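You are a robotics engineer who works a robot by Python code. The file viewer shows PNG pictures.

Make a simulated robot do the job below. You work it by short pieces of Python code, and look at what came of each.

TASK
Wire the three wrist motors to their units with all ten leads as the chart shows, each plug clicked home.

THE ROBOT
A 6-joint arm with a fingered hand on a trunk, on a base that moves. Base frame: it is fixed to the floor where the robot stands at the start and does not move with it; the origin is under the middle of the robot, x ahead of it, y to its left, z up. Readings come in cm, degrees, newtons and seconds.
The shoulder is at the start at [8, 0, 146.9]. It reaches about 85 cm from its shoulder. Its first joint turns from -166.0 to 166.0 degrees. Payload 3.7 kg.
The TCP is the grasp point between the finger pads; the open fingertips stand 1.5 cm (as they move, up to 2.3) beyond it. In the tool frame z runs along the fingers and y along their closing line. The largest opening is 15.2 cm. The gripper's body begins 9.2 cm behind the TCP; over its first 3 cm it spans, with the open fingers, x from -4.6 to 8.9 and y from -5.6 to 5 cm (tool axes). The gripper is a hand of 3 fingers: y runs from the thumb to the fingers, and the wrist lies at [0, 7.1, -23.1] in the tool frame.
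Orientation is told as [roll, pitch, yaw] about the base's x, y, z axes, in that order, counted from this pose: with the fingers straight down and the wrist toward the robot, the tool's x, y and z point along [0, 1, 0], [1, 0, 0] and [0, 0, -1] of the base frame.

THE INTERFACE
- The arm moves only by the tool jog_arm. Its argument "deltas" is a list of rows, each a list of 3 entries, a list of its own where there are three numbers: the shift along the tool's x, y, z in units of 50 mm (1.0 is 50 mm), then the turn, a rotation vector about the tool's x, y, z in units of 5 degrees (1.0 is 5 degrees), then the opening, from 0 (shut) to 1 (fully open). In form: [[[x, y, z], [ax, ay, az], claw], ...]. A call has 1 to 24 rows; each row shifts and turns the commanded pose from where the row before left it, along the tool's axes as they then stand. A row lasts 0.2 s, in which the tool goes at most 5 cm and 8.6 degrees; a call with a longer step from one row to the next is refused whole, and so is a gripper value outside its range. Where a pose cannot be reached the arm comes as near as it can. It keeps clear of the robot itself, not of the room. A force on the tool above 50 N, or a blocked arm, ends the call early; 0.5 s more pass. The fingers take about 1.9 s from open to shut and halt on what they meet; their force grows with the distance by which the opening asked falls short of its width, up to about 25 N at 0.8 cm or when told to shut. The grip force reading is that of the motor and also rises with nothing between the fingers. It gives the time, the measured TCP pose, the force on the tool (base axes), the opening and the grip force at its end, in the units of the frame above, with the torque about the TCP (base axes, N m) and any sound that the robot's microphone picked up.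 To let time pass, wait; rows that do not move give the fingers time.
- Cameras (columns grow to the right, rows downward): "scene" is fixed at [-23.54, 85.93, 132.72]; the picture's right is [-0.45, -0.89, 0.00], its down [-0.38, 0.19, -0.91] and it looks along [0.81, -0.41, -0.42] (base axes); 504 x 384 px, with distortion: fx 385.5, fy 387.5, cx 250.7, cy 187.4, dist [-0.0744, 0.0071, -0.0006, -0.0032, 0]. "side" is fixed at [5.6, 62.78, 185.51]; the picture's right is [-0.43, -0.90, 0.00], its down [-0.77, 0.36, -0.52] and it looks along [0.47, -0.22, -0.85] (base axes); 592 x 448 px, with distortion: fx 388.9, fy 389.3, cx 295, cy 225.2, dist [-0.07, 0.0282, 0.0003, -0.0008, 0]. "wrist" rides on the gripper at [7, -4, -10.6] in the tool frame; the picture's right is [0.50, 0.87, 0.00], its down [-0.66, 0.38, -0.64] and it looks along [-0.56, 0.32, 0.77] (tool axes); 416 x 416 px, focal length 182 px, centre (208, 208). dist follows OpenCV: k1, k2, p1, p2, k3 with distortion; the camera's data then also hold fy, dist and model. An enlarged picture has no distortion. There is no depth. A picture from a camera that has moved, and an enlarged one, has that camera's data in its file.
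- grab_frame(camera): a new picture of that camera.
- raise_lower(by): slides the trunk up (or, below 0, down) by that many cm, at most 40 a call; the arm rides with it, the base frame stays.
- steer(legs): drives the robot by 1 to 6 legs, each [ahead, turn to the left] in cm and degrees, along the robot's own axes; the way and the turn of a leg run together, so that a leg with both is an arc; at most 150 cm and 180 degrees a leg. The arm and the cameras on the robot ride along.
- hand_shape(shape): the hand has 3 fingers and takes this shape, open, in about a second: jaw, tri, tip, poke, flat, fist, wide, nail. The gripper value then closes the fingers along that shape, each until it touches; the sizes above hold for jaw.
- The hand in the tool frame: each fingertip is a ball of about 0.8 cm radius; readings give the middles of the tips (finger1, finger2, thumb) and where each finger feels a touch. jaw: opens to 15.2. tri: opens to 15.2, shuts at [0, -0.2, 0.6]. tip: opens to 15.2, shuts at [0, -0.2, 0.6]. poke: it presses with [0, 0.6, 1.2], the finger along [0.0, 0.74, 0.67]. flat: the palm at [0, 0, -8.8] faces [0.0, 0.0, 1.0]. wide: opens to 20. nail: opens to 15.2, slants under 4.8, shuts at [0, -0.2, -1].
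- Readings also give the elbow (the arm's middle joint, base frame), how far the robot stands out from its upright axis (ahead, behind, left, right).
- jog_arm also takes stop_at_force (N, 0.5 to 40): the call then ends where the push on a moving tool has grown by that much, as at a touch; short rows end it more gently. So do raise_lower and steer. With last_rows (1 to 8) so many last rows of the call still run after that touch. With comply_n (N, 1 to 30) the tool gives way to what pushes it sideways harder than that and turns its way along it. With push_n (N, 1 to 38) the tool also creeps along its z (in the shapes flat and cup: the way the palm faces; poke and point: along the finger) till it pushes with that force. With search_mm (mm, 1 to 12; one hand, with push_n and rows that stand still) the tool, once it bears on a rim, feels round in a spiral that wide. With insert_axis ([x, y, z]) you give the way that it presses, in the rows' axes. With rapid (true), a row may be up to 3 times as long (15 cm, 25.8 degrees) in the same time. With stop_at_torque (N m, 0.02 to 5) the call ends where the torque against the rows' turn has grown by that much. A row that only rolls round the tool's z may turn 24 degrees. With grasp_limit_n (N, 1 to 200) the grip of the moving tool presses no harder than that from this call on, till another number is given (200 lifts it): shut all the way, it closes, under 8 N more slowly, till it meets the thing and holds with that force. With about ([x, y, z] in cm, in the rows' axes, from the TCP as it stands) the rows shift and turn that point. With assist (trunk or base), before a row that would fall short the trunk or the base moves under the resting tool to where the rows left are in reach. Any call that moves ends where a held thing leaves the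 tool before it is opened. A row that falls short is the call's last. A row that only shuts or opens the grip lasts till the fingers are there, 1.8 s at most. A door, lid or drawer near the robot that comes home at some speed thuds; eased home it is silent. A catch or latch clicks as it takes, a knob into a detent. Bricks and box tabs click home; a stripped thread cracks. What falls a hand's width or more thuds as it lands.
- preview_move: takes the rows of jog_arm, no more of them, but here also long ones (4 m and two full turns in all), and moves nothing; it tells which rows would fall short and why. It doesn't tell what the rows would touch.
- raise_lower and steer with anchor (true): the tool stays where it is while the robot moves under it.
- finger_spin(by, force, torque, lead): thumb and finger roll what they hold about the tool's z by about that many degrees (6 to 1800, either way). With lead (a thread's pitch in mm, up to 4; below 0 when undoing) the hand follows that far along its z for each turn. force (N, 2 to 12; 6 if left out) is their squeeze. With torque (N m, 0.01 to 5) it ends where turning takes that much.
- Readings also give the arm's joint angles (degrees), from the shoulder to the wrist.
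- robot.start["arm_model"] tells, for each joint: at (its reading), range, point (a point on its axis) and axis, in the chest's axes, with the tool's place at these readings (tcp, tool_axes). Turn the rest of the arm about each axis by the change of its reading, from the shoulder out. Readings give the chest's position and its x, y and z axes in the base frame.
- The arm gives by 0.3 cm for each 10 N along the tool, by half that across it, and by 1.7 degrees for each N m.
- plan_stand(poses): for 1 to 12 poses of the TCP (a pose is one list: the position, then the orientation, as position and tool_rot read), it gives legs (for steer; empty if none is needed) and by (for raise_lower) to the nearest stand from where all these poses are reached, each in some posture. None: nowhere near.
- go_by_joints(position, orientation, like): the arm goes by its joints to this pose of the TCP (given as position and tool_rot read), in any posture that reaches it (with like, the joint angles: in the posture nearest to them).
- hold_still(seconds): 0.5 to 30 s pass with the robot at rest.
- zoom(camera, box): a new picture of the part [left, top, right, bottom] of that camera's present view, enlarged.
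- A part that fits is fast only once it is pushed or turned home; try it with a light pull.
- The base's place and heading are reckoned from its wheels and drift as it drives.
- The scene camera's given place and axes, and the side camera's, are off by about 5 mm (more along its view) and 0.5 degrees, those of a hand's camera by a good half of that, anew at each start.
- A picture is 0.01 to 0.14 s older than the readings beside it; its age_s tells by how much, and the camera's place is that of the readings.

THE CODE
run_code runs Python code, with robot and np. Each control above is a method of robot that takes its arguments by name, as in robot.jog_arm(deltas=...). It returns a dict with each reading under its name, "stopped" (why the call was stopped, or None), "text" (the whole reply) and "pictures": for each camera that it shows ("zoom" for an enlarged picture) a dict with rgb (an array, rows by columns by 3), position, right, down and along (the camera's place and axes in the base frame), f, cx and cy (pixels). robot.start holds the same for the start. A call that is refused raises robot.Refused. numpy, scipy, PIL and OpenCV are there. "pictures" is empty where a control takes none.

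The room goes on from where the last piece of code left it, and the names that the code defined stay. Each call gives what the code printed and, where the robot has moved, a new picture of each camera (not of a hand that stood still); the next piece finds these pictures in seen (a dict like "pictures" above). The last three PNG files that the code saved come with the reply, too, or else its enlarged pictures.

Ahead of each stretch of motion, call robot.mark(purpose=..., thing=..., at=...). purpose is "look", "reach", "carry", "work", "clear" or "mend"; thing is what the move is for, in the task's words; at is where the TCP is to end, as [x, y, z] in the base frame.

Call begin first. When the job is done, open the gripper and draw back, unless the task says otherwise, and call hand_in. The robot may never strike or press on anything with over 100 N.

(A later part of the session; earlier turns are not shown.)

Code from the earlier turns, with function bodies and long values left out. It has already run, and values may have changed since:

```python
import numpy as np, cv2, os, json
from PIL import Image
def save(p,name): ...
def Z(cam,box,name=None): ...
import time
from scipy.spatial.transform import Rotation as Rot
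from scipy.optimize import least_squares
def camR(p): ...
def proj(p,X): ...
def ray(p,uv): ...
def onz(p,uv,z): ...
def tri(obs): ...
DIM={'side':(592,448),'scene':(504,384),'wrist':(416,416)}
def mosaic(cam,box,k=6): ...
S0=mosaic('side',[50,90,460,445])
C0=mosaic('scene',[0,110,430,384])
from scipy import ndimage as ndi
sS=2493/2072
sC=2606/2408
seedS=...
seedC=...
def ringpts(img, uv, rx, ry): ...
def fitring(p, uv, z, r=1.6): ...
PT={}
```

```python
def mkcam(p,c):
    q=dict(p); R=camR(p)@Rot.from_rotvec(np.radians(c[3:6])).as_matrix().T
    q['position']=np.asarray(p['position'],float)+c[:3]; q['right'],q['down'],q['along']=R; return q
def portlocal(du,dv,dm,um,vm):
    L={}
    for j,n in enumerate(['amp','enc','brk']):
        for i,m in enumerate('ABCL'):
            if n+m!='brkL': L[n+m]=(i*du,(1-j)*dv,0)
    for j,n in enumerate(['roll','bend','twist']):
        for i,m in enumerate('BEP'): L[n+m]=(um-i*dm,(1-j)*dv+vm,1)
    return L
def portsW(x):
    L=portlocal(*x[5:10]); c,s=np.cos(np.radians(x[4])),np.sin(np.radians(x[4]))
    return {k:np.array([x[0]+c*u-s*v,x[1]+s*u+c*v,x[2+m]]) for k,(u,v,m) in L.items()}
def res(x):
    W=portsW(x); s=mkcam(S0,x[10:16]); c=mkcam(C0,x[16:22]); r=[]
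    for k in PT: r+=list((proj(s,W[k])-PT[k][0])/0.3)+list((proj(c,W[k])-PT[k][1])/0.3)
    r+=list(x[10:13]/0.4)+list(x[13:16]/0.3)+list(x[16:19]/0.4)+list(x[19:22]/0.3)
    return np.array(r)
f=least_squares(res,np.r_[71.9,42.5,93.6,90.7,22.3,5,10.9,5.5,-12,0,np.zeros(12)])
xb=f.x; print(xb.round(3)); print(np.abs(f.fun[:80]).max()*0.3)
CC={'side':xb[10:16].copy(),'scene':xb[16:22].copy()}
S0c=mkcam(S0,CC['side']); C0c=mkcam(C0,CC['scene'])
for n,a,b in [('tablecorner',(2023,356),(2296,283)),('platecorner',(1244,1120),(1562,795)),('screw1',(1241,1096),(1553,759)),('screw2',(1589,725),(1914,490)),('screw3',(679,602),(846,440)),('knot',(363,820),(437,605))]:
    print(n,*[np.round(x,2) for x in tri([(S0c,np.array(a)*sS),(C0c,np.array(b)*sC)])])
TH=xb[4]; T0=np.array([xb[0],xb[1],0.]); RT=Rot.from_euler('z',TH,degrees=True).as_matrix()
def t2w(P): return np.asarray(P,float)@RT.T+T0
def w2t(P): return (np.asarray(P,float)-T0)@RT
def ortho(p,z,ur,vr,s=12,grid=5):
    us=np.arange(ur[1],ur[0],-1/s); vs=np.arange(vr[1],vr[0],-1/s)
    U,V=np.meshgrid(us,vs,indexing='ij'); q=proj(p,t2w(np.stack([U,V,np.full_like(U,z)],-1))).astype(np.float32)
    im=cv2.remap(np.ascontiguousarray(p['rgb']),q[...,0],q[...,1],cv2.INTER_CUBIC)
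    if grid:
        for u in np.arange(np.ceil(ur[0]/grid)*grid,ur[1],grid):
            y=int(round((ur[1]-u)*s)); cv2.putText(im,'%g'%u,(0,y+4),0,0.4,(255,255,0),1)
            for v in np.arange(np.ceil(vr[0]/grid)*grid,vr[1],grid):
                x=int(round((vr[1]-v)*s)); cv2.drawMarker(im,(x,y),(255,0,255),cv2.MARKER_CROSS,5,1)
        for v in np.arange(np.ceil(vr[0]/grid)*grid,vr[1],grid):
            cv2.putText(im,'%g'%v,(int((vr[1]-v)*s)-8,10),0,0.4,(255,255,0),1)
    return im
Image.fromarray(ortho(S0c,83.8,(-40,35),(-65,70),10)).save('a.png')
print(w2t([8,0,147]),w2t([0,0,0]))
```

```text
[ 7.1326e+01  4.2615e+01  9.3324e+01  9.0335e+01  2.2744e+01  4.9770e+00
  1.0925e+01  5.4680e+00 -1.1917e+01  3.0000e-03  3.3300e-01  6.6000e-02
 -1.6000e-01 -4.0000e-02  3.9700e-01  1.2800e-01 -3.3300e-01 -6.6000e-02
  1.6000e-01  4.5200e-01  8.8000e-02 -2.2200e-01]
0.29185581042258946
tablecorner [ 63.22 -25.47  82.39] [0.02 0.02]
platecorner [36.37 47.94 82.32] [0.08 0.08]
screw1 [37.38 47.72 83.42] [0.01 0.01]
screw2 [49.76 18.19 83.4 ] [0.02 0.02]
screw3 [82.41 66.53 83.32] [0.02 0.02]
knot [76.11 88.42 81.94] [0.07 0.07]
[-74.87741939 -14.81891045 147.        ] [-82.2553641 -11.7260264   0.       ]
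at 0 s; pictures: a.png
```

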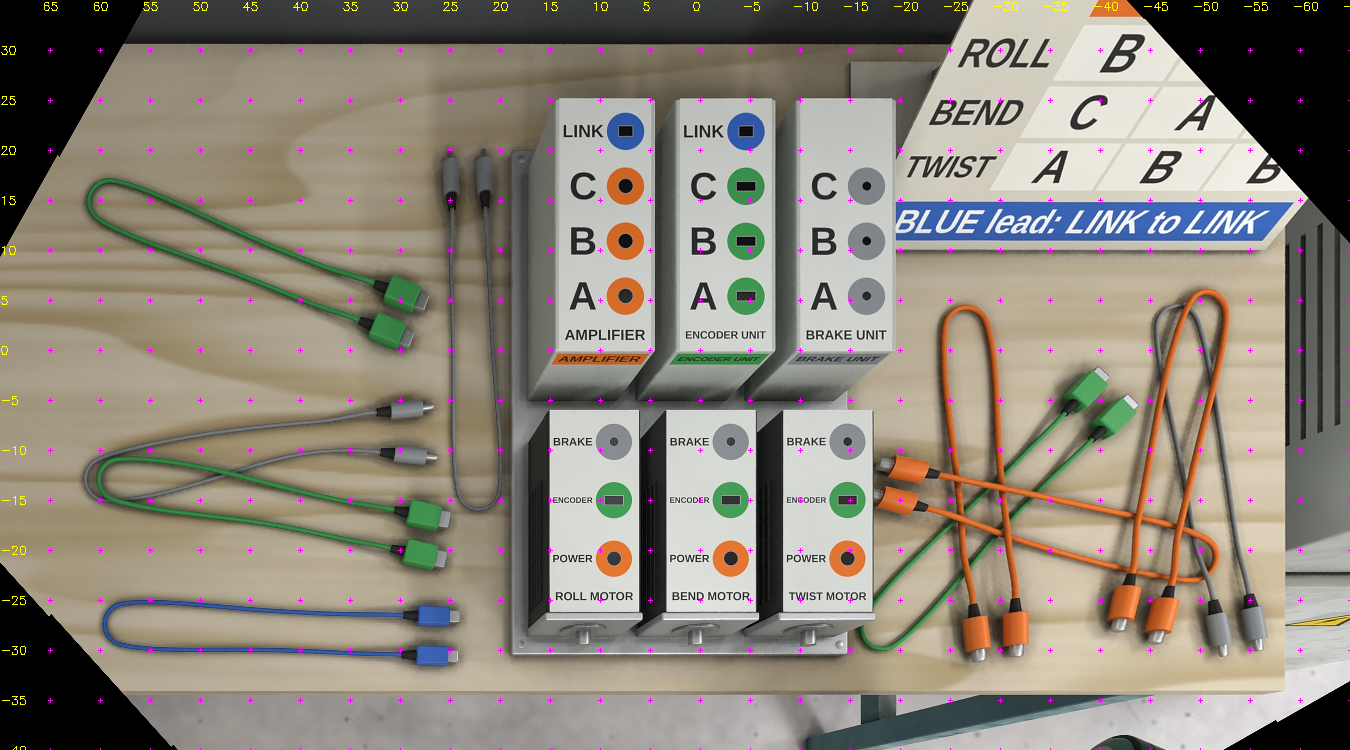

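```python
def res2(y):
    x=np.r_[y[:5],5,11,5.5,-12,0,y[5:]]; return res(x)
f=least_squares(res2,np.r_[xb[:5],xb[10:]]); print(f.x.round(3),np.abs(f.fun[:80]).max()*0.3,np.sqrt((f.fun[:80]**2).mean())*0.3)
xb2=np.r_[f.x[:5],5,11,5.5,-12,0,f.x[5:]]
print(np.sqrt((res(xb)[:80]**2).mean())*0.3)
def crop(p,X,half,scale=1):
    c=proj(p,X); x0,y0=int(c[0]-half),int(c[1]-half)
    M=np.array([[scale,0,-x0*scale],[0,scale,-y0*scale]],float)
    q=dict(p); q['rgb']=cv2.warpAffine(np.ascontiguousarray(p['rgb']),M,(int(2*half*scale),int(2*half*scale)),flags=cv2.INTER_CUBIC)
    q['f']=p['f']*scale;q['cx']=(p['cx']-x0)*scale;q['cy']=(p['cy']-y0)*scale
    return q
ims=[]
for P in [(-28.5,26.5),(-18.5,27.5),(-8.5,29),(-28.5,-29.5)]:
    ims.append(np.vstack([crop(c,t2w([P[0],P[1],83]),100,2)['rgb'] for c in (S0c,C0c)]))
Image.fromarray(np.hstack(ims)).save('a.png')
```

```text
[ 7.1783e+01  4.2322e+01  9.2880e+01  8.9882e+01  2.2758e+01  4.5700e-01
  5.3000e-02  6.0000e-03 -1.2600e-01  4.4800e-01  1.1400e-01 -4.5700e-01
 -5.3000e-02 -6.0000e-03  4.2400e-01  1.1500e-01 -2.3300e-01] 0.3143679166638549 0.12503878002054258
0.11844773994207224
at 0 s; pictures: a.png
```

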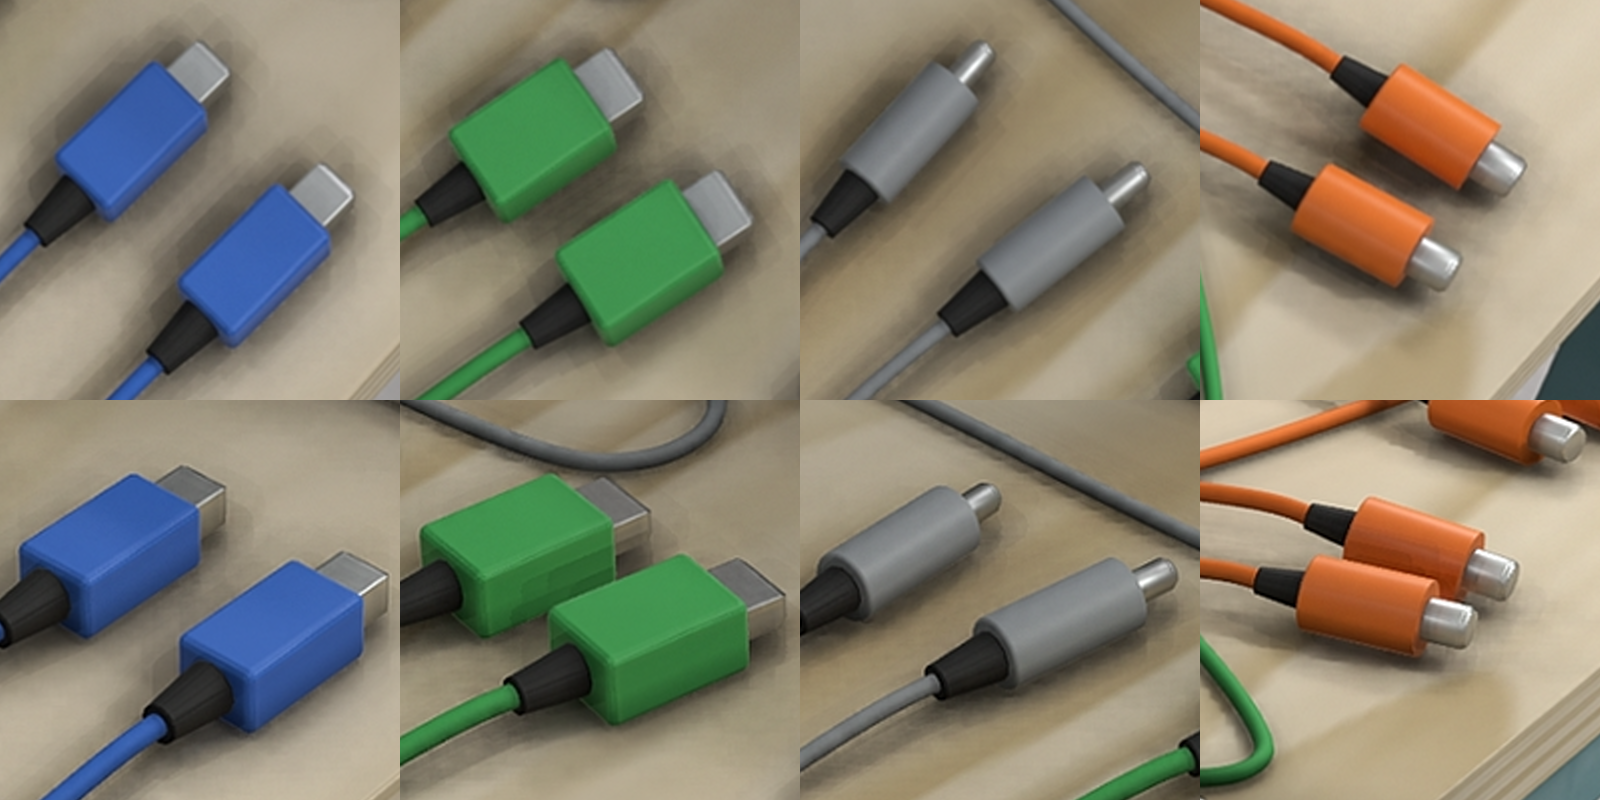

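```python
from scipy.spatial import ConvexHull
xb=xb2; CC={'side':xb[10:16].copy(),'scene':xb[16:22].copy()}
S0c=mkcam(S0,CC['side']); C0c=mkcam(C0,CC['scene'])
TH=xb[4]; T0=np.array([xb[0],xb[1],0.]); RT=Rot.from_euler('z',TH,degrees=True).as_matrix()
ZU,ZM=xb[2],xb[3]
PORT={k:np.array([u,v,ZM if m else ZU]) for k,(u,v,m) in portlocal(5,11,5.5,-12,0).items()}
# dims: W,H,L, pinW,pinH,pinL, cone r0,r1,len
DIMS={'blue':[1.9,1.6,3.0,1.2,0.9,1.1,0.6,0.35,1.4],'green':[2.4,1.8,3.0,1.8,0.8,1.1,0.6,0.35,1.4],'grey':[1.6,1.6,3.0,0.7,0.7,1.1,0.55,0.3,1.4],'orange':[2.2,2.2,3.0,1.3,1.3,1.1,0.6,0.35,1.4]}
ROUND={'blue':False,'green':False,'grey':True,'orange':True}
_a=np.linspace(0,2*np.pi,40,endpoint=False)
_sp=np.array([[np.cos(e)*np.cos(a),np.cos(e)*np.sin(a),np.sin(e)] for e in np.radians([0,30,60,90]) for a in np.radians([0,30,60,90])])
def circ(r,z): return np.stack([r*np.cos(_a),r*np.sin(_a),np.full(40,z)],-1)
def rbox(w,h,z0,z1,r):
    P=[]
    for sx in(-1,1):
        for sy in(-1,1):
            for sz,z in((-1,z0),(1,z1)):
                P.append(np.array([sx*(w/2-r),sy*(h/2-r),z-sz*r])+r*_sp*[sx,sy,sz])
    return np.vstack(P)
def parts(kind,d=None):
    W,H,L,pw,ph,pl,r0,r1,cl=DIMS[kind] if d is None else d
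    if ROUND[kind]:
        body=np.vstack([circ(W/2,-L+.03),circ(W/2,-.03),circ(W/2-.03,-L),circ(W/2-.03,0)]); pin=np.vstack([circ(pw/2,0),circ(pw/2,pl-0.2),circ(pw/2-0.13,pl)])
    else:
        body=rbox(W,H,-L,0,0.15); pin=np.vstack([rbox(pw,ph,0,pl-0.2,0.03),rbox(pw-0.26,ph-0.26,pl-0.3,pl,0.03)])
    cone=np.vstack([circ(r0,-L),circ(r1,-L-cl)])
    return [cone,body,pin],L
def silh(p,kind,pos,R,d=None,step=4.):
    Ps,L=parts(kind,d); cz=((np.asarray(p['position'])-pos)@R)[2]
    Q=[proj(p,P@R.T+pos) for P in Ps]; Hs=[ConvexHull(q) for q in Q]
    front={0:[1,2] if cz>-L else [],1:([2] if cz>0 else [])+([0] if cz<-L else []),2:[0,1] if cz<0 else []}
    out=[]
    for k in range(3):
        v=Hs[k].vertices; q=Q[k][v]; q2=np.roll(q,-1,0); ln=np.linalg.norm(q2-q,axis=1); cs=np.r_[0,np.cumsum(ln)]
        s=np.arange(step/2,cs[-1],step); i=np.searchsorted(cs,s)-1; w=(s-cs[i])/ln[i]
        pt=q[i]+(q2[i]-q[i])*w[:,None]; e=(q2[i]-q[i])/ln[i][:,None]; n=np.stack([e[:,1],-e[:,0]],-1)
        ok=np.ones(len(s),bool)
        for j in front[k]: ok&=(pt@Hs[j].equations[:,:2].T+Hs[j].equations[:,2]).max(1)>1.5
        if k!=1 and not front[k]:
            # base rim on the body's face: keep
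            pass
        out.append((k,v[i][ok],np.roll(v,-1)[i][ok],w[ok],pt[ok],n[ok]))
    return out
def edgesearch(img,pt,n,rng,kind,k):
    s=np.arange(-rng-2,rng+2.01,0.5); X=pt[:,None,:]+n[:,None,:]*s[None,:,None]
    v=np.stack([ndi.map_coordinates(img[...,c],[X[...,1],X[...,0]],order=1,mode='nearest') for c in range(img.shape[2])],-1)
    d=np.linalg.norm(np.gradient(ndi.gaussian_filter1d(v,1.2,axis=1),axis=1),axis=-1)
    dw=d*np.exp(-0.5*(s/(rng*0.8))**2); dw[:,:4]=0; dw[:,-4:]=0
    i=np.clip(np.argmax(dw,1),1,len(s)-2); r=np.arange(len(i)); a,b,c=d[r,i-1],d[r,i],d[r,i+1]
    off=np.clip(0.5*(a-c)/np.minimum(a-2*b+c,-1e-6),-1,1)
    ins=(X[r,i,0]>2)&(X[r,i,1]>2)&(X[r,i,0]<img.shape[1]-3)&(X[r,i,1]<img.shape[0]-3)
    return s[i]+0.5*off,b*ins
def feat(rgb):
    lab=cv2.cvtColor(np.ascontiguousarray(rgb),cv2.COLOR_RGB2LAB).astype(np.float32); lab[...,0]*=0.6; lab[...,1:]*=1.5; return lab
def fitplug(cams,kind,pos,R,mode='free',fitdims=False,rngs=(0.35,0.25,0.15,0.1,0.06,0.06),occl=None,prior=None):
    pos=np.array(pos,float); R=np.array(R,float); d=np.array(DIMS[kind],float)
    F=[feat(p['rgb']) for p in cams]
    for rc in rngs:
        obs=[]
        for p,img in zip(cams,F):
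            sc=p['f']/((pos-np.asarray(p['position']))@np.asarray(p['along']))
            for k,i0,i1,w,pt,n in silh(p,kind,pos,R,d,step=max(2.,0.12*sc)):
                if len(pt)==0: continue
                o,g=edgesearch(img,pt,n,max(2.5,rc*sc),kind,k); ok=g>1.0
                if occl is not None:
                    P=parts(kind,d)[0][k]; X=(P[i0]*(1-w[:,None])+P[i1]*w[:,None])@R.T+pos; ok&=~occl(p,X)
                obs.append((p,k,i0[ok],i1[ok],w[ok],(pt+n*o[:,None])[ok],n[ok],np.minimum(g[ok]/4,1)/sc))
        def upd(x):
            dd=d+x[6:] if fitdims else d
            if mode=='flat': R2=Rot.from_rotvec([0,0,x[5]]).as_matrix()@R
            else: R2=R@Rot.from_rotvec(x[3:6]).as_matrix()
            return pos+x[:3],R2,dd
        def rr(x):
            p2,R2,dd=upd(x); Ps=parts(kind,dd)[0]; r=[]
            for p,k,i0,i1,w,tg,n,wt in obs:
                X=(Ps[k][i0]*(1-w[:,None])+Ps[k][i1]*w[:,None])@R2.T+p2
                r.append(((proj(p,X)-tg)*n).sum(1)*wt)
            r.append(x*0.02)
            return np.concatenate(r)
        f=least_squares(rr,np.zeros(15 if fitdims else 6),loss='cauchy',f_scale=max(0.015,rc*0.2))
        pos,R,d=upd(f.x)
    return pos,R,d,float(np.median(np.abs(f.fun)))
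def overlay(p,kind,pos,R,d=None,col=(255,0,255)):
    im=np.ascontiguousarray(p['rgb']).copy()
    for k,i0,i1,w,pt,n in silh(p,kind,pos,R,d,step=5):
        for q in pt: cv2.circle(im,(int(round(q[0]*8)),int(round(q[1]*8))),6,col,-1,cv2.LINE_AA,3)
    return im
def flatR(az):  # az in table frame; local z=tip, local y=up
    t=RT@np.array([np.cos(np.radians(az)),np.sin(np.radians(az)),0]); y=np.array([0,0,1.]); return np.stack([np.cross(y,t),y,t],1)
def initplug(kind,tipS,rearS,z):
    a=onz(S0c,np.array(tipS)*sS,z); b=onz(S0c,np.array(rearS)*sS,z); t=w2t(a)-w2t(b); az=np.degrees(np.arctan2(t[1],t[0]))
    R=flatR(az); return (a+b)/2+R[:,2]*(5.5/2-1.1),R
ZT=81.9
seeds={'Ba':('blue',(1128,1143),(1056,1217)),'Bb':('blue',(1179,1194),(1106,1270)),
'G2a':('green',(992,1043),(908,1100)),'G2b':('green',(1038,1095),(952,1153)),
'G1a':('green',(709,838),(619,875)),'G1b':('green',(731,892),(639,931)),
'Y2a':('grey',(832,939),(766,1012)),'Y2b':('grey',(898,990),(817,1052)),
'Y1a':('grey',(582,666),(641,716)),'Y1b':('grey',(623,631),(684,682)),
'O1a':('orange',(1738,600),(1663,560)),'O1b':('orange',(1766,560),(1694,516)),
'O2a':('orange',(1402,526),(1472,484)),'O2b':('orange',(1428,562),(1501,521)),
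'O3a':('orange',(1819,448),(1762,394)),'O3b':('orange',(1865,426),(1808,372)),
'G3a':('green',(1503,268),(1516,329)),'G3b':('green',(1559,265),(1569,325)),
'Y3a':('grey',(1935,378),(1858,346)),'Y3b':('grey',(1955,346),(1878,315))}
PL={}; ims=[]
for n,(kind,a,b) in seeds.items():
    pos,R=initplug(kind,a,b,ZT+DIMS[kind][1]/2)
    cams=[crop(c,pos-R[:,2]*1.5,100) for c in ((S0c,C0c) if n[:2]!='O2' else (S0c,))]
    pos,R,d,e=fitplug(cams,kind,pos,R,mode='flat',fitdims=n[:2]!='O2')
    PL[n]=(kind,pos,R); t=R[:,2]@RT
    print(n,w2t(pos).round(2),round(np.degrees(np.arctan2(t[1],t[0])),1),d.round(2),round(e,3))
    if n in('Bb','G2b','Y2b','O1a'): ims.append(np.vstack([overlay(crop(c,pos-R[:,2]*1.5,90,2),kind,pos,R,d) for c in (S0c,C0c)]))
Image.fromarray(np.hstack(ims)).save('a.png')
```

```text
Ba [-26.65  25.2   82.6 ] -92.4 [1.8  1.34 3.17 1.01 1.04 1.03 0.53 0.37 1.41] 0.004
Bb [-30.66  25.36  82.61] -92.5 [1.8  1.34 3.18 1.05 0.95 1.09 0.53 0.37 1.41] 0.005
G2a [-16.75  26.21  82.68] -101.4 [2.27 1.55 3.18 1.51 0.81 1.04 0.53 0.38 1.39] 0.006
G2b [-20.75  26.59  82.7 ] -102.8 [2.28 1.54 3.18 1.49 0.81 1.04 0.53 0.37 1.39] 0.006
G1a [ 5.33 28.47 82.69] -111.9 [2.28 1.53 3.18 1.66 0.69 1.05 0.54 0.37 1.4 ] 0.005
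G1b [ 1.6  29.97 82.7 ] -111.9 [2.26 1.57 3.18 1.47 0.79 1.05 0.54 0.37 1.4 ] 0.005
Y2a [-5.48 27.91 82.63] -84.1 [1.57 1.6  3.2  0.32 0.7  1.23 0.53 0.37 1.41] 0.008
Y2b [-10.41  27.53  82.63] -95.3 [1.58 1.6  3.21 0.32 0.7  1.29 0.54 0.37 1.39] 0.006
Y1a [19.28 25.05 82.61] 2.2 [1.59 1.6  3.22 0.72 0.7  1.19 0.53 0.37 1.4 ] 0.004
Y1b [19.43 21.65 82.6 ] 2.0 [1.59 1.6  3.23 0.72 0.7  1.2  0.53 0.42 1.05] 0.005
O1a [-30.03 -28.29  82.91] -173.2 [2.1  2.2  3.18 1.18 1.3  1.09 0.54 0.37 1.41] 0.006
O1b [-29.63 -31.87  83.24] -178.6 [2.07 2.2  3.13 0.6  1.3  1.12 0.55 0.37 1.5 ] 0.015
O2a [ -8.91 -24.    76.26] 79.4 [2.2  2.2  3.   1.3  1.3  1.1  0.6  0.35 1.4 ] 0.009
O2b [-12.53 -22.27  77.12] 75.9 [2.2  2.2  3.   1.3  1.3  1.1  0.6  0.35 1.4 ] 0.007
O3a [-27.01 -42.6   82.95] 165.6 [2.09 2.2  3.21 1.08 1.3  1.24 0.55 0.41 1.44] 0.016
O3b [-28.22 -46.41  82.94] 164.5 [2.08 2.2  3.2  1.01 1.3  1.3  0.54 0.38 1.48] 0.015
G3a [ -2.71 -40.24  82.67] -42.7 [2.28 1.56 3.16 1.49 0.99 0.91 0.53 0.37 1.43] 0.008
G3b [ -5.5  -43.13  82.67] -45.1 [2.25 1.6  3.12 1.5  0.96 0.96 0.52 0.37 1.45] 0.008
Y3a [-29.51 -53.03  82.76] -169.3 [1.55 1.6  3.15 0.66 0.7  1.19 0.54 0.37 1.44] 0.012
Y3b [-28.87 -56.91  82.49] -169.3 [1.56 1.6  3.2  0.58 0.7  1.17 0.54 0.36 1.41] 0.014
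at 0 s; pictures: a.png
```

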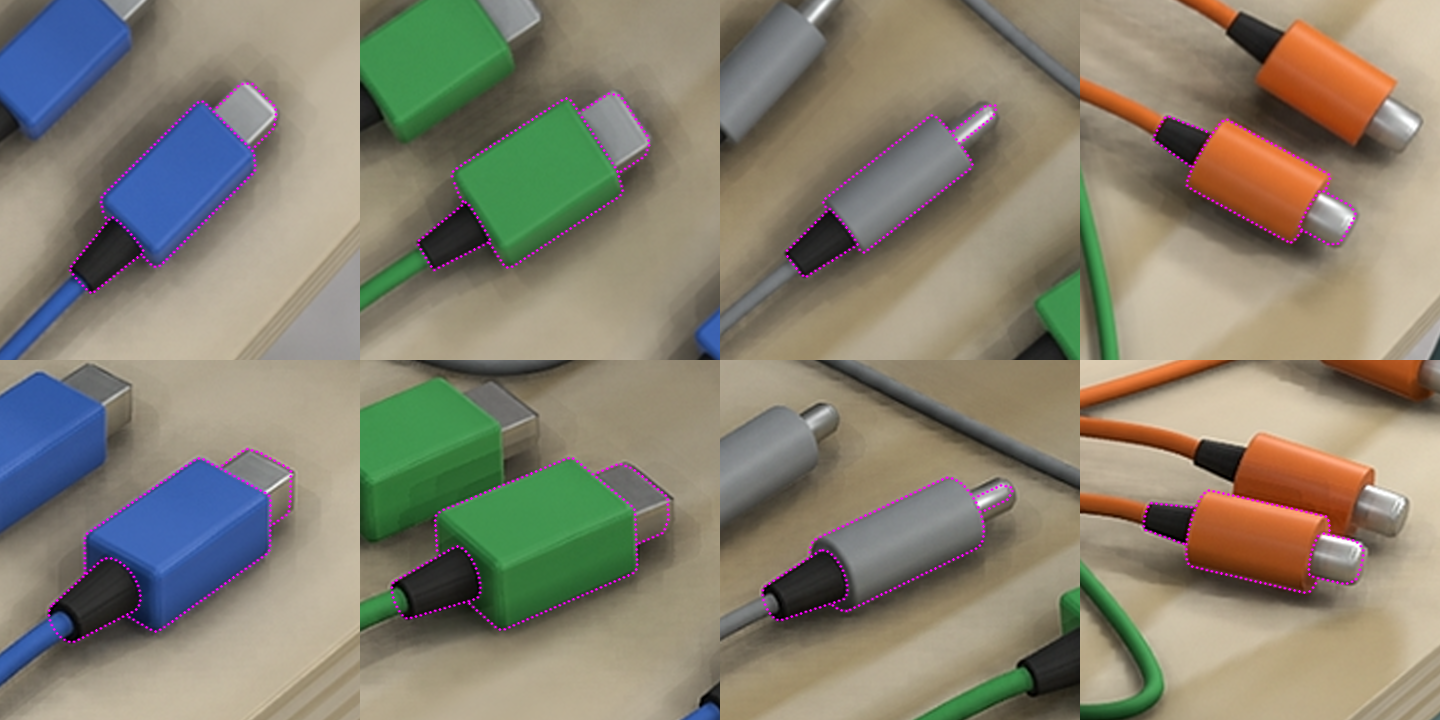

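```python
DIMS={'blue':[1.8,1.36,3.2,1.2,0.8,1.15,0.54,0.37,1.4],'green':[2.28,1.56,3.2,1.7,0.7,1.15,0.54,0.37,1.4],'grey':[1.6,1.6,3.2,0.7,0.7,1.2,0.54,0.37,1.4],'orange':[2.1,2.1,3.2,1.2,1.2,1.2,0.54,0.37,1.4]}
sp=mkcam(robot.start['pictures']['side'],CC['side']); cp=mkcam(robot.start['pictures']['scene'],CC['scene'])
for n,a,b in [('chartTL',(234,82),(208,83)),('chartTR',(324,23),(281,68)),('chartBR',(347,103),(308,135)),('cab1',(431,99),(384,122)),('cab2',(504,30),(429,98))]:
    X,e=tri([(sp,a),(cp,b)]); print(n,w2t(X).round(1),np.round(e,1))
for n,a,z in [('amp',[(665,517),(778,434),(1038,646),(926,741)],ZU),('brk',[(933,315),(1031,240),(1289,423),(1192,507)],ZU),('roll',[(983,810),(1092,713),(1348,917),(1238,1030)],ZM),('twist',[(1244,571),(1336,489),(1588,664),(1492,765)],ZM),('edge',[(740,1785),(2023,356),(15,910),(1030,170),(1530,48),(951,247)],ZT)]:
    print(n,w2t(onz(S0c,np.array(a)*sS,z)).round(1)[:,:2].tolist())
ims=[ortho(S0c,PORT[k][2],(PORT[k][0]-2,PORT[k][0]+2),(PORT[k][1]-2,PORT[k][1]+2),60,0) for k in('ampL','encA','rollE','rollB','rollP')]
Image.fromarray(np.hstack(ims)).save('a.png')
AM=robot.start['arm_model']; JI=[0,1,3,4,5,6]
Q0=np.array(AM['at'])[JI]; JP=np.array(AM['point'])[JI]; JA=np.array(AM['axis'],float)[JI]; JA/=np.linalg.norm(JA,axis=1,keepdims=True); JR=np.array(AM['range'])[JI]
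TCP0=np.array(AM['tcp']); RB=np.array([[0,1,0],[1,0,0],[0,0,-1.]]).T
def rv(a,deg):
    t=np.radians(deg); K=np.array([[0,-a[2],a[1]],[a[2],0,-a[0]],[-a[1],a[0],0]]); return np.eye(3)+np.sin(t)*K+(1-np.cos(t))*K@K
def fk(q,full=False):
    R=np.eye(3);p=np.zeros(3);pts=[]
    for i in range(6):
        pts.append(R@JP[i]+p); Ri=rv(JA[i],q[i]-Q0[i]); p=R@(JP[i]-Ri@JP[i])+p; R=R@Ri
    return (R@TCP0+p,R@RB,pts) if full else (R@TCP0+p,R@RB)
WT=RB.T@(JP[4]-TCP0); A6=RB.T@JA[5]; A5=RB.T@JA[4]
_u=JP[2]-JP[1]; _f=JP[4]-JP[2]; L1=np.linalg.norm(_u); L2=np.linalg.norm(_f)
_au=np.degrees(np.arctan2(_u[0],-_u[2])); _af=np.degrees(np.arctan2(_f[0],-_f[2])); _a4=np.degrees(np.arctan2(JA[3][0],-JA[3][2])); _a6=np.degrees(np.arctan2(JA[5][0],-JA[5][2]))
wrap=lambda a:(a+180)%360-180
def ik(p,R,lim=True):
    w=p+R@WT-JP[1]; sols=[]; rr=np.hypot(w[0],w[1]); D=np.hypot(rr,w[2]); c=(D*D-L1*L1-L2*L2)/(2*L1*L2)
    if abs(c)>1: return sols
    g=np.degrees(np.arccos(c))
    for sg in(1,-1):
        q1=wrap(-np.degrees(np.arctan2(w[1],w[0]))+(0 if sg>0 else 180))
        al=np.degrees(np.arctan2(sg*rr,-w[2]))-np.degrees(np.arctan2(L2*np.sin(np.radians(g)),L1+L2*c))
        q2=Q0[1]+al-_au; q3=Q0[2]+g-(_af-_au)
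        R3=rv(JA[0],q1-Q0[0])@rv(JA[1],q2-Q0[1]+q3-Q0[2]); M=R3.T@R@RB.T
        a6=M@JA[5]; e1=JA[3]; e3=JA[4]; e2=np.cross(e3,e1)
        b=np.degrees(np.arccos(np.clip(a6@e1,-1,1)))
        for s5 in(-1,1):
            q5=Q0[4]+s5*b-(_a6-_a4); q4=wrap(Q0[3]+np.degrees(np.arctan2(s5*a6@e3,s5*a6@e2)))
            N=(rv(JA[3],q4-Q0[3])@rv(JA[4],q5-Q0[4])).T@M; y=N@e3
            q6=wrap(Q0[5]+np.degrees(np.arctan2(np.cross(e3,y)@JA[5],e3@y)))
            q=np.array([q1,q2,q3,q4,q5,q6])
            if not lim or ((q>=JR[:,0])&(q<=JR[:,1])).all(): sols.append(q)
    return sols
print(WT,A6,L1,L2,_au,_af,_a4,_a6)
rng=np.random.default_rng(0)
for i in range(4):
    q=rng.uniform(JR[:,0],JR[:,1]); s=ik(*fk(q)); print(q.round(1),min([np.abs(x-q).max() for x in s]) if s else None)
```

```text
chartTL [ 25.3 -15.2 108.7] [0.1 0.1]
chartTR [ 25.  -57.1 109. ] [0.1 0.1]
chartBR [  9.7 -55.6  83.6] [0.3 0.3]
cab1 [-15.6 -71.9  90.2] [0.4 0.4]
cab2 [ -15.4 -133.6   89.7] [0.2 0.2]
amp [[17.9, 17.1], [17.7, 8.4], [-5.2, 8.5], [-5.0, 17.1]]
brk [[17.7, -4.7], [17.8, -13.5], [-5.0, -13.5], [-5.0, -4.7]]
roll [[-9.1, 17.2], [-9.2, 8.5], [-28.6, 8.3], [-28.5, 17.2]]
twist [[-9.1, -4.9], [-9.2, -13.4], [-28.6, -13.6], [-28.6, -4.5]]
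edge [[-34.3, 58.4], [-34.0, -60.1], [32.1, 58.0], [31.3, -25.4], [11.6, -61.9], [30.0, -15.9]]
[  0.     7.07 -23.05] [-2.00005212e-04 -6.42816752e-01  7.66019963e-01] 34.31467470339767 26.408303618369736 13.258685376645504 66.24017893771449 73.87202631108842 -40.0021806779193
[  44.9  -14.7    7.9 -158.6   23.3  142. ] 11.07536625556635
[  35.    72.6   80.8  142.7   23.7 -171.1] 0.05938058099235377
[ 117.2  -59.6  107.8 -106.4   31.7   14.3] 0.028324992446158603
[ -65.7   14.3    6.1 -123.2   -1.    50.6] 117.28404258779445
at 0 s; pictures: a.png
```

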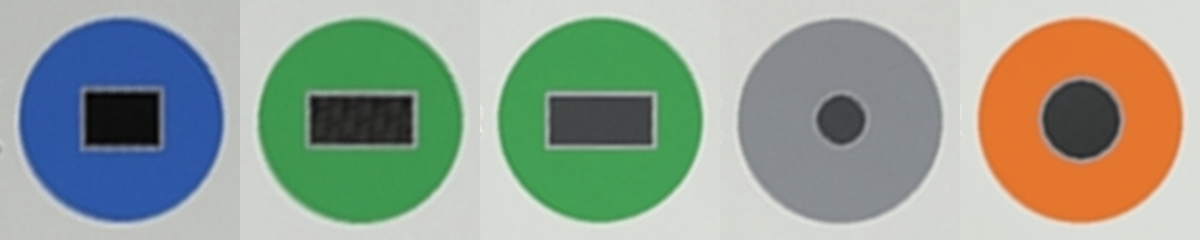

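```python
E=np.array([(1915,1182),(1800,1205),(1700,1295),(1650,1420),(1655,1560),(1700,1700),(1750,1780),(2050,1215)])*sS
for z in(10,15,20,25,30):
    P=onz(S0c,E,z)[:,:2]; f=least_squares(lambda c:np.linalg.norm(P-c[:2],axis=1)-c[2],[0,0,27]); print(z,f.x.round(1),'col',onz(S0c,np.array([(1905,1665),(1985,1785),(2068,1575)])*sS,z).round(1).tolist())
p=robot.start['pictures']['side']
im=cv2.resize(p['rgb'],None,fx=2,fy=2,interpolation=cv2.INTER_CUBIC)
for X in [(0,0,25),(0,0,82),(0,0,120),(8,0,147),(0,0,147),(-10,0,82),(-10,10,82),(0,10,82)]:
    q=proj(sp,np.array(X,float))*2; cv2.circle(im,(int(q[0]),int(q[1])),3,(255,0,255),-1); cv2.putText(im,str(X),(int(q[0])-100,int(q[1])),0,0.4,(255,255,0),1)
Image.fromarray(im[300:,600:]).save('a.png')
Z('scene',[200,200,504,384],'b.png')
Z('wrist',[0,0,210,140],'c.png')
```

```text
10 [-0.9 -5.  29.2] col [[-6.9, 7.6, 10.0], [-16.7, 6.8, 10.0], [-7.1, -8.9, 10.0]]
15 [-0.7 -3.  28.3] col [[-6.5, 9.1, 15.0], [-16.1, 8.4, 15.0], [-6.8, -6.8, 15.0]]
20 [-0.5 -1.1 27.5] col [[-6.2, 10.7, 20.0], [-15.4, 10.0, 20.0], [-6.4, -4.8, 20.0]]
25 [-0.3  0.8 26.7] col [[-5.8, 12.3, 25.0], [-14.8, 11.6, 25.0], [-6.0, -2.7, 25.0]]
30 [-0.1  2.8 25.8] col [[-5.4, 13.9, 30.0], [-14.1, 13.2, 30.0], [-5.6, -0.7, 30.0]]
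at 0 s; pictures: a.png, b.png, c.png
```

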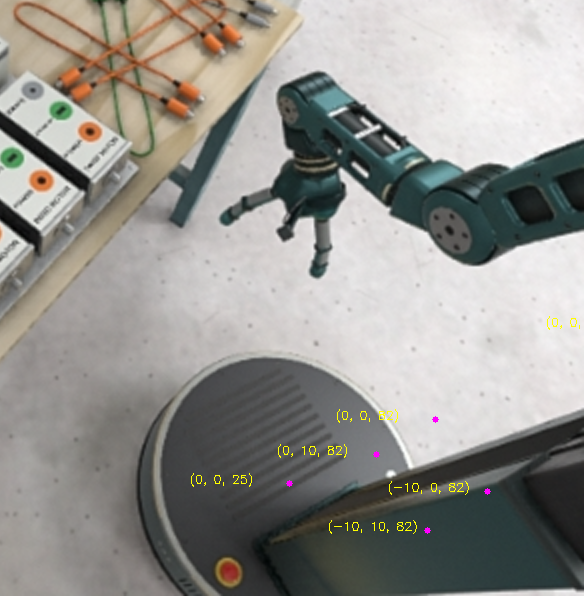

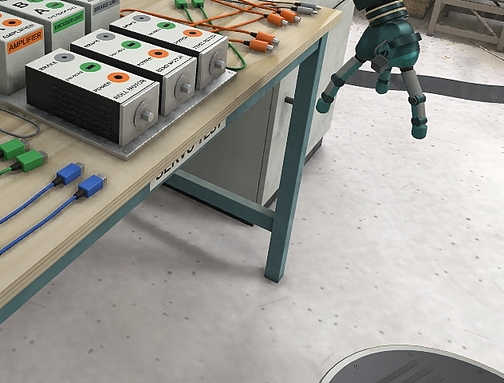

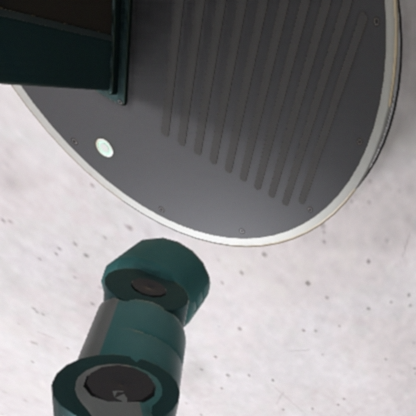

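```python
# everything in table frame (u,v,z)
BOX=[(-34.2,32,-60.5,130,60,ZT),(-31,20,-15.5,19.2,ZT,ZT+1),(31.5,60,-200,200,0,250),(-15,40,-135,-71,0,98)]
for vc in(12.8,1.8,-9.2):
    BOX+=[(-5.2,17.9,vc-4.4,vc+4.4,ZT,ZU),(-30.5,-9.1,vc-4.4,vc+4.4,ZT,ZM)]
BOX=np.array(BOX,float)
_c0=np.array([9.3,-36,82.5]); _cu=np.array([15.9,0,26.3]); _cl=np.linalg.norm(_cu); _cu/=_cl; _cn=np.array([-_cu[2],0,_cu[0]])
def envdist(P):
    lo=BOX[:,0::2]; hi=BOX[:,1::2]; d=np.maximum(lo[None]-P[:,None],P[:,None]-hi[None])
    D=(np.linalg.norm(np.maximum(d,0),axis=2)+np.minimum(d.max(2),0)).min(1)
    q=P-_c0; d=np.stack([np.abs(q@_cu-_cl/2)-_cl/2,np.abs(q[:,1])-21.5,np.abs(q@_cn)-0.4],1)
    return np.minimum(D,np.linalg.norm(np.maximum(d,0),axis=1))
HS=np.array([[0,0,-11.5,4.9],[0,0.5,-14,4.6],[7,-4,-10.6,1.9],[5.5,-3.2,-12,1.5],[0,2.6,-17.7,3.8],[0,4.8,-20.4,4.3],[0,7.07,-23.05,4.8]])
def bodypts(stand,q):
    # stand=(u,v,heading(table frame),chest z)
    Rb=rv([0,0,1],stand[2]); o=np.array([stand[0],stand[1],stand[3]])
    p,R,pts=fk(q,True); S,E,W=pts[1],pts[2],pts[4]
    P=np.vstack([HS[:,:3]@R.T+p,[E+(W-E)*s for s in np.linspace(0,1,6)],[S+(E-S)*s for s in np.linspace(0,0.8,4)]])
    r=np.r_[HS[:,3],np.linspace(6.5,4.8,6),[6.5]*4]
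    return P@Rb.T+o,r
def iks(stand,p,R,lim=True):
    Rb=rv([0,0,1],stand[2]); o=np.array([stand[0],stand[1],stand[3]]); return ik(Rb.T@(p-o),Rb.T@R,lim)
def clear(stand,q):
    P,r=bodypts(stand,q); d=envdist(P)-r; return d[:7].min(),d[7:].min()
def toolR(Rp,beta,var):
    t=Rp[:,2];n=Rp[:,1]; cb,sb=np.cos(np.radians(beta)),np.sin(np.radians(beta)); a=cb*t-sb*n; b=sb*t+cb*n
    y=-b; R=np.stack([np.cross(y,a),y,a],1)
    return R@rv([0,0,1],{'T':0,'F1':-120,'F2':120}[var]),a,b
def grasp(kind,pos,Rp,beta,var,sp=2.5,dh=0.):
    R,a,b=toolR(Rp,beta,var); r=(DIMS[kind][0]/2+0.8)/0.866
    return pos-sp*Rp[:,2]+dh*Rp[:,1]-0.6*a+r/2*b,R
def flatT(az):
    t=np.array([np.cos(np.radians(az)),np.sin(np.radians(az)),0]); y=np.array([0,0,1.]); return np.stack([np.cross(y,t),y,t],1)
def upT(naz):
    t=np.array([0,0,-1.]); y=np.array([np.cos(np.radians(naz)),np.sin(np.radians(naz)),0]); return np.stack([np.cross(y,t),y,t],1)
PLT={n:(k,w2t(p),RT.T@R) for n,(k,p,R) in PL.items()}
for n in('O2a','O2b'):
    k,p,R=PL[n]; p2=onz(S0c,proj(S0c,p),ZT+1.05); PLT[n]=(k,w2t(p2),RT.T@R); print(n,w2t(p2).round(1))
R_,a_,b_=toolR(flatT(0),35,'F1'); print((R_.T@b_).round(2))
def margin(q): return np.minimum(q-JR[:,0],JR[:,1]-q)
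def best(su,sv,p,R,zs=(148,143,138,133,128,123,118),hd=0):
    out=[]
    for z in zs:
        st=(su,sv,hd,z)
        for q in iks(st,p,R):
            h,a=clear(st,q)
            if a>1 and margin(q).min()>3 and q[2]>22: out.append((z,q,h,a))
    return out
for su,sv in[(-38,5),(-38,-15),(-38,-35),(-38,20)]:
    print('stand',su,sv)
    for var in('T','F1'):
        s=''
        for n,(k,p,R) in PLT.items():
            o=best(su,sv,*grasp(k,p,R,35,var)); s+=' %s:%s'%(n,'%d-%d'%(o[-1][0],o[0][0]) if o else '--')
        print(var,s)
        s=''
        for n in('ampL','encL','brkC','ampA','brkA','rollB','twistB','rollP','twistP'):
            o=best(su,sv,*grasp('green',PORT[n],upT(180),30,var)); s+=' %s:%s'%(n,'%d-%d'%(o[-1][0],o[0][0]) if o else '--')
        print('   ',s)
for var in('T','F1'):
    print(var,{n:round(float((envdist(HS[:,:3]@grasp(k,p,R,35,var)[1].T+grasp(k,p,R,35,var)[0])-HS[:,3]).min()),1) for n,(k,p,R) in PLT.items()})
```

```text
O2a [-11.6 -19.8  82.9]
O2b [-14.7 -18.7  82.9]
[0.87 0.5  0.  ]
stand -38 5
T  Ba:-- Bb:-- G2a:-- G2b:-- G1a:-- G1b:-- Y2a:-- Y2b:-- Y1a:138-143 Y1b:-- O1a:-- O1b:-- O2a:-- O2b:-- O3a:-- O3b:-- G3a:138-143 G3b:138-143 Y3a:-- Y3b:--
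     ampL:-- encL:-- brkC:-- ampA:-- brkA:-- rollB:148-148 twistB:148-148 rollP:143-148 twistP:143-148
F1  Ba:143-143 Bb:143-143 G2a:138-138 G2b:138-143 G1a:118-118 G1b:118-123 Y2a:133-138 Y2b:133-138 Y1a:133-148 Y1b:133-148 O1a:133-148 O1b:133-148 O2a:-- O2b:138-138 O3a:-- O3b:118-118 G3a:133-143 G3b:133-143 Y3a:118-128 Y3b:118-123
     ampL:133-148 encL:133-148 brkC:133-148 ampA:133-148 brkA:138-148 rollB:-- twistB:138-148 rollP:-- twistP:138-148
stand -38 -15
T  Ba:-- Bb:-- G2a:-- G2b:-- G1a:-- G1b:-- Y2a:-- Y2b:-- Y1a:-- Y1b:-- O1a:138-143 O1b:138-143 O2a:138-138 O2b:138-143 O3a:-- O3b:-- G3a:148-148 G3b:138-148 Y3a:133-133 Y3b:--
     ampL:148-148 encL:148-148 brkC:-- ampA:-- brkA:-- rollB:148-148 twistB:148-148 rollP:148-148 twistP:143-148
F1  Ba:-- Bb:-- G2a:-- G2b:-- G1a:-- G1b:-- Y2a:-- Y2b:-- Y1a:128-138 Y1b:128-138 O1a:138-148 O1b:143-148 O2a:148-148 O2b:148-148 O3a:143-148 O3b:123-143 G3a:133-148 G3b:133-148 Y3a:123-148 Y3b:123-138
     ampL:128-148 encL:133-148 brkC:133-148 ampA:143-148 brkA:138-148 rollB:-- twistB:148-148 rollP:-- twistP:--
stand -38 -35
T  Ba:-- Bb:-- G2a:-- G2b:-- G1a:-- G1b:-- Y2a:-- Y2b:-- Y1a:-- Y1b:-- O1a:-- O1b:-- O2a:138-148 O2b:133-148 O3a:-- O3b:138-138 G3a:123-148 G3b:123-148 Y3a:138-143 Y3b:138-138
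     ampL:123-123 encL:143-148 brkC:148-148 ampA:138-148 brkA:-- rollB:138-148 twistB:148-148 rollP:138-148 twistP:148-148
F1  Ba:-- Bb:-- G2a:-- G2b:-- G1a:-- G1b:-- Y2a:-- Y2b:-- Y1a:-- Y1b:-- O1a:148-148 O1b:148-148 O2a:148-148 O2b:148-148 O3a:143-148 O3b:138-148 G3a:128-148 G3b:128-148 Y3a:143-148 Y3b:128-148
     ampL:118-123 encL:123-143 brkC:128-148 ampA:138-138 brkA:143-148 rollB:-- twistB:-- rollP:-- twistP:--
stand -38 20
T  Ba:-- Bb:-- G2a:138-138 G2b:-- G1a:-- G1b:-- Y2a:-- Y2b:-- Y1a:133-138 Y1b:-- O1a:-- O1b:-- O2a:-- O2b:-- O3a:-- O3b:-- G3a:-- G3b:-- Y3a:-- Y3b:--
     ampL:-- encL:148-148 brkC:148-148 ampA:-- brkA:148-148 rollB:148-148 twistB:148-148 rollP:143-148 twistP:148-148
F1  Ba:143-148 Bb:148-148 G2a:138-148 G2b:143-148 G1a:133-138 G1b:133-138 Y2a:123-148 Y2b:138-148 Y1a:133-148 Y1b:133-148 O1a:128-133 O1b:123-128 O2a:-- O2b:-- O3a:-- O3b:-- G3a:123-128 G3b:118-123 Y3a:-- Y3b:--
     ampL:133-148 encL:133-148 brkC:133-148 ampA:138-148 brkA:133-148 rollB:138-148 twistB:138-148 rollP:148-148 twistP:133-148
T {'Ba': 3.5, 'Bb': 3.5, 'G2a': 3.7, 'G2b': 3.8, 'G1a': 3.7, 'G1b': 3.8, 'Y2a': 3.5, 'Y2b': 3.5, 'Y1a': -1.4, 'Y1b': -1.7, 'O1a': 3.9, 'O1b': 4.3, 'O2a': 4.0, 'O2b': 4.0, 'O3a': 4.0, 'O3b': 4.0, 'G3a': 3.7, 'G3b': 3.7, 'Y3a': 3.7, 'Y3b': 3.4}
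F1 {'Ba': 3.5, 'Bb': 3.5, 'G2a': 3.7, 'G2b': 3.8, 'G1a': 3.7, 'G1b': 3.8, 'Y2a': 3.5, 'Y2b': 3.5, 'Y1a': 1.1, 'Y1b': -1.2, 'O1a': 3.9, 'O1b': 4.3, 'O2a': 4.0, 'O2b': 4.0, 'O3a': 4.0, 'O3b': 4.0, 'G3a': 3.7, 'G3b': 3.7, 'Y3a': 3.7, 'Y3b': 3.4}
at 0 s; pictures: none, as the robot has not moved
```

```python
def feas(st,p,R,mg=3):
    o=[]
    for q in iks(st,p,R):
        if margin(q).min()>mg and q[2]>18:
            h,a=clear(st,q)
            if a>1: o.append(q)
    return o
left=['Ba','Bb','G2a','G2b','G1a','G1b','Y2a','Y2b','Y1a']; right=['O1a','O1b','O2a','O2b','O3a','O3b','G3a','G3b','Y3a','Y3b']
ports=['ampL','encL','brkC','ampA','brkA','rollB','twistB','rollE','twistE','rollP','twistP']
zs=(147,144,141,138,135,132,128,124)
t=time.time()
for su in(-38,-43,-48,-53):
    for sv in(35,25,15,5,-5,-15,-25,-35):
        names=left if sv>0 else right
        F=np.array([[bool(feas((su,sv,0,z),*grasp(*PLT[n],35,'F1'))) for z in zs] for n in names])
        G=np.array([[[bool(feas((su,sv,0,z),*grasp('green',PORT[n],upT(180),b,'F1'))) for z in zs] for n in ports] for b in(0,15,30)])
        print(su,sv,'pick',F.any(1).sum(),'/',len(names),F.sum(0),'ins',G.any(2).sum(1),G.sum((0,1)))
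print(time.time()-t)
```

```text
-38 35 pick 9 / 9 [8 9 5 3 3 3 5 5] ins [ 8  9 11] [27 27 26 25 23 20 16  8]
-38 25 pick 9 / 9 [7 8 6 6 3 1 2 1] ins [ 9 11 11] [30 30 27 23 20 13  8  3]
-38 15 pick 9 / 9 [7 7 5 3 3 3 2 0] ins [ 9 10 11] [29 29 26 22 18 15  5  0]
-38 5 pick 7 / 9 [1 3 5 5 4 3 0 0] ins [8 9 8] [24 23 21 19 16 10  3  0]
-38 -5 pick 10 / 10 [5 3 4 5 4 5 2 4] ins [8 8 8] [24 22 19 15  9  7  2  0]
-38 -15 pick 10 / 10 [10  7  6  5  5  4  2  4] ins [6 6 6] [18 15 13 11  9  6  1  1]
-38 -25 pick 10 / 10 [10  6  5  4  5  4  4  3] ins [5 5 5] [12 10 10  8  8  6  4  2]
-38 -35 pick 10 / 10 [10  7  5  3  2  2  3  1] ins [3 6 6] [6 9 8 7 4 4 3 2]
-43 35 pick 9 / 9 [6 6 7 4 3 4 6 6] ins [ 7  9 11] [25 25 23 22 22 18 15 13]
-43 25 pick 9 / 9 [7 6 5 5 4 2 2 2] ins [ 9 10 11] [30 30 29 25 21 17 10  6]
-43 15 pick 9 / 9 [6 7 6 4 3 1 2 1] ins [ 9 10 11] [30 29 27 22 18 15  7  5]
-43 5 pick 7 / 9 [1 3 5 6 5 3 1 0] ins [9 9 9] [27 26 23 22 19 13  5  2]
-43 -5 pick 9 / 10 [4 5 2 3 4 4 2 2] ins [8 9 9] [26 24 22 19 13 12  5  2]
-43 -15 pick 10 / 10 [8 8 6 6 5 4 2 2] ins [8 7 6] [20 18 17 14 12 10  6  3]
-43 -25 pick 10 / 10 [10  6  5  4  4  4  4  4] ins [4 6 7] [14 12 10 10  8  8  6  4]
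-43 -35 pick 10 / 10 [10  7  5  2  2  2  2  3] ins [4 6 4] [6 7 8 5 7 6 3 3]
-48 35 pick 9 / 9 [6 3 4 3 4 5 5 8] ins [ 8 10 11] [22 22 20 21 21 18 16 15]
-48 25 pick 8 / 9 [6 6 5 4 3 3 3 2] ins [ 8  9 11] [27 28 27 23 21 16 14 10]
-48 15 pick 8 / 9 [4 7 7 5 4 1 0 2] ins [10 10 11] [31 30 28 25 22 17 12  7]
-48 5 pick 7 / 9 [0 2 3 5 6 4 3 0] ins [11 10 10] [31 29 28 26 23 18  9  6]
-48 -5 pick 8 / 10 [4 4 4 2 3 4 2 2] ins [ 9 10 10] [28 26 25 22 17 13  8  6]
-48 -15 pick 10 / 10 [5 6 7 6 6 5 4 4] ins [8 9 8] [21 22 20 17 14 13  9  7]
-48 -25 pick 10 / 10 [10  8  5  4  4  3  4  4] ins [6 7 8] [17 15 13 11 10  9  6  5]
-48 -35 pick 10 / 10 [10  8  6  3  2  2  2  2] ins [5 7 6] [7 9 8 7 5 6 5 5]
-53 35 pick 7 / 9 [6 3 2 2 4 5 6 7] ins [ 6  9 11] [20 19 19 16 19 18 19 16]
-53 25 pick 7 / 9 [6 6 3 2 3 2 3 4] ins [ 9  9 11] [23 25 25 24 24 21 18 13]
-53 15 pick 7 / 9 [2 4 6 6 5 1 2 1] ins [11 10 11] [29 29 30 29 26 23 19 13]
-53 5 pick 6 / 9 [0 1 2 3 5 4 4 0] ins [11 11 11] [31 31 31 31 26 22 14  8]
-53 -5 pick 7 / 10 [3 4 4 4 2 2 3 3] ins [10 10 10] [27 27 26 26 20 17 11  8]
-53 -15 pick 10 / 10 [4 5 6 6 6 4 5 4] ins [ 8 10 10] [24 24 22 20 17 15 11  8]
-53 -25 pick 10 / 10 [6 8 8 4 4 3 2 4] ins [7 9 9] [19 16 16 13 10 11 10  6]
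-53 -35 pick 10 / 10 [10 10  6  5  3  2  2  2] ins [6 7 7] [9 9 9 8 8 7 5 5]
18.246371269226074
at 0 s; pictures: none, as the robot has not moved
```

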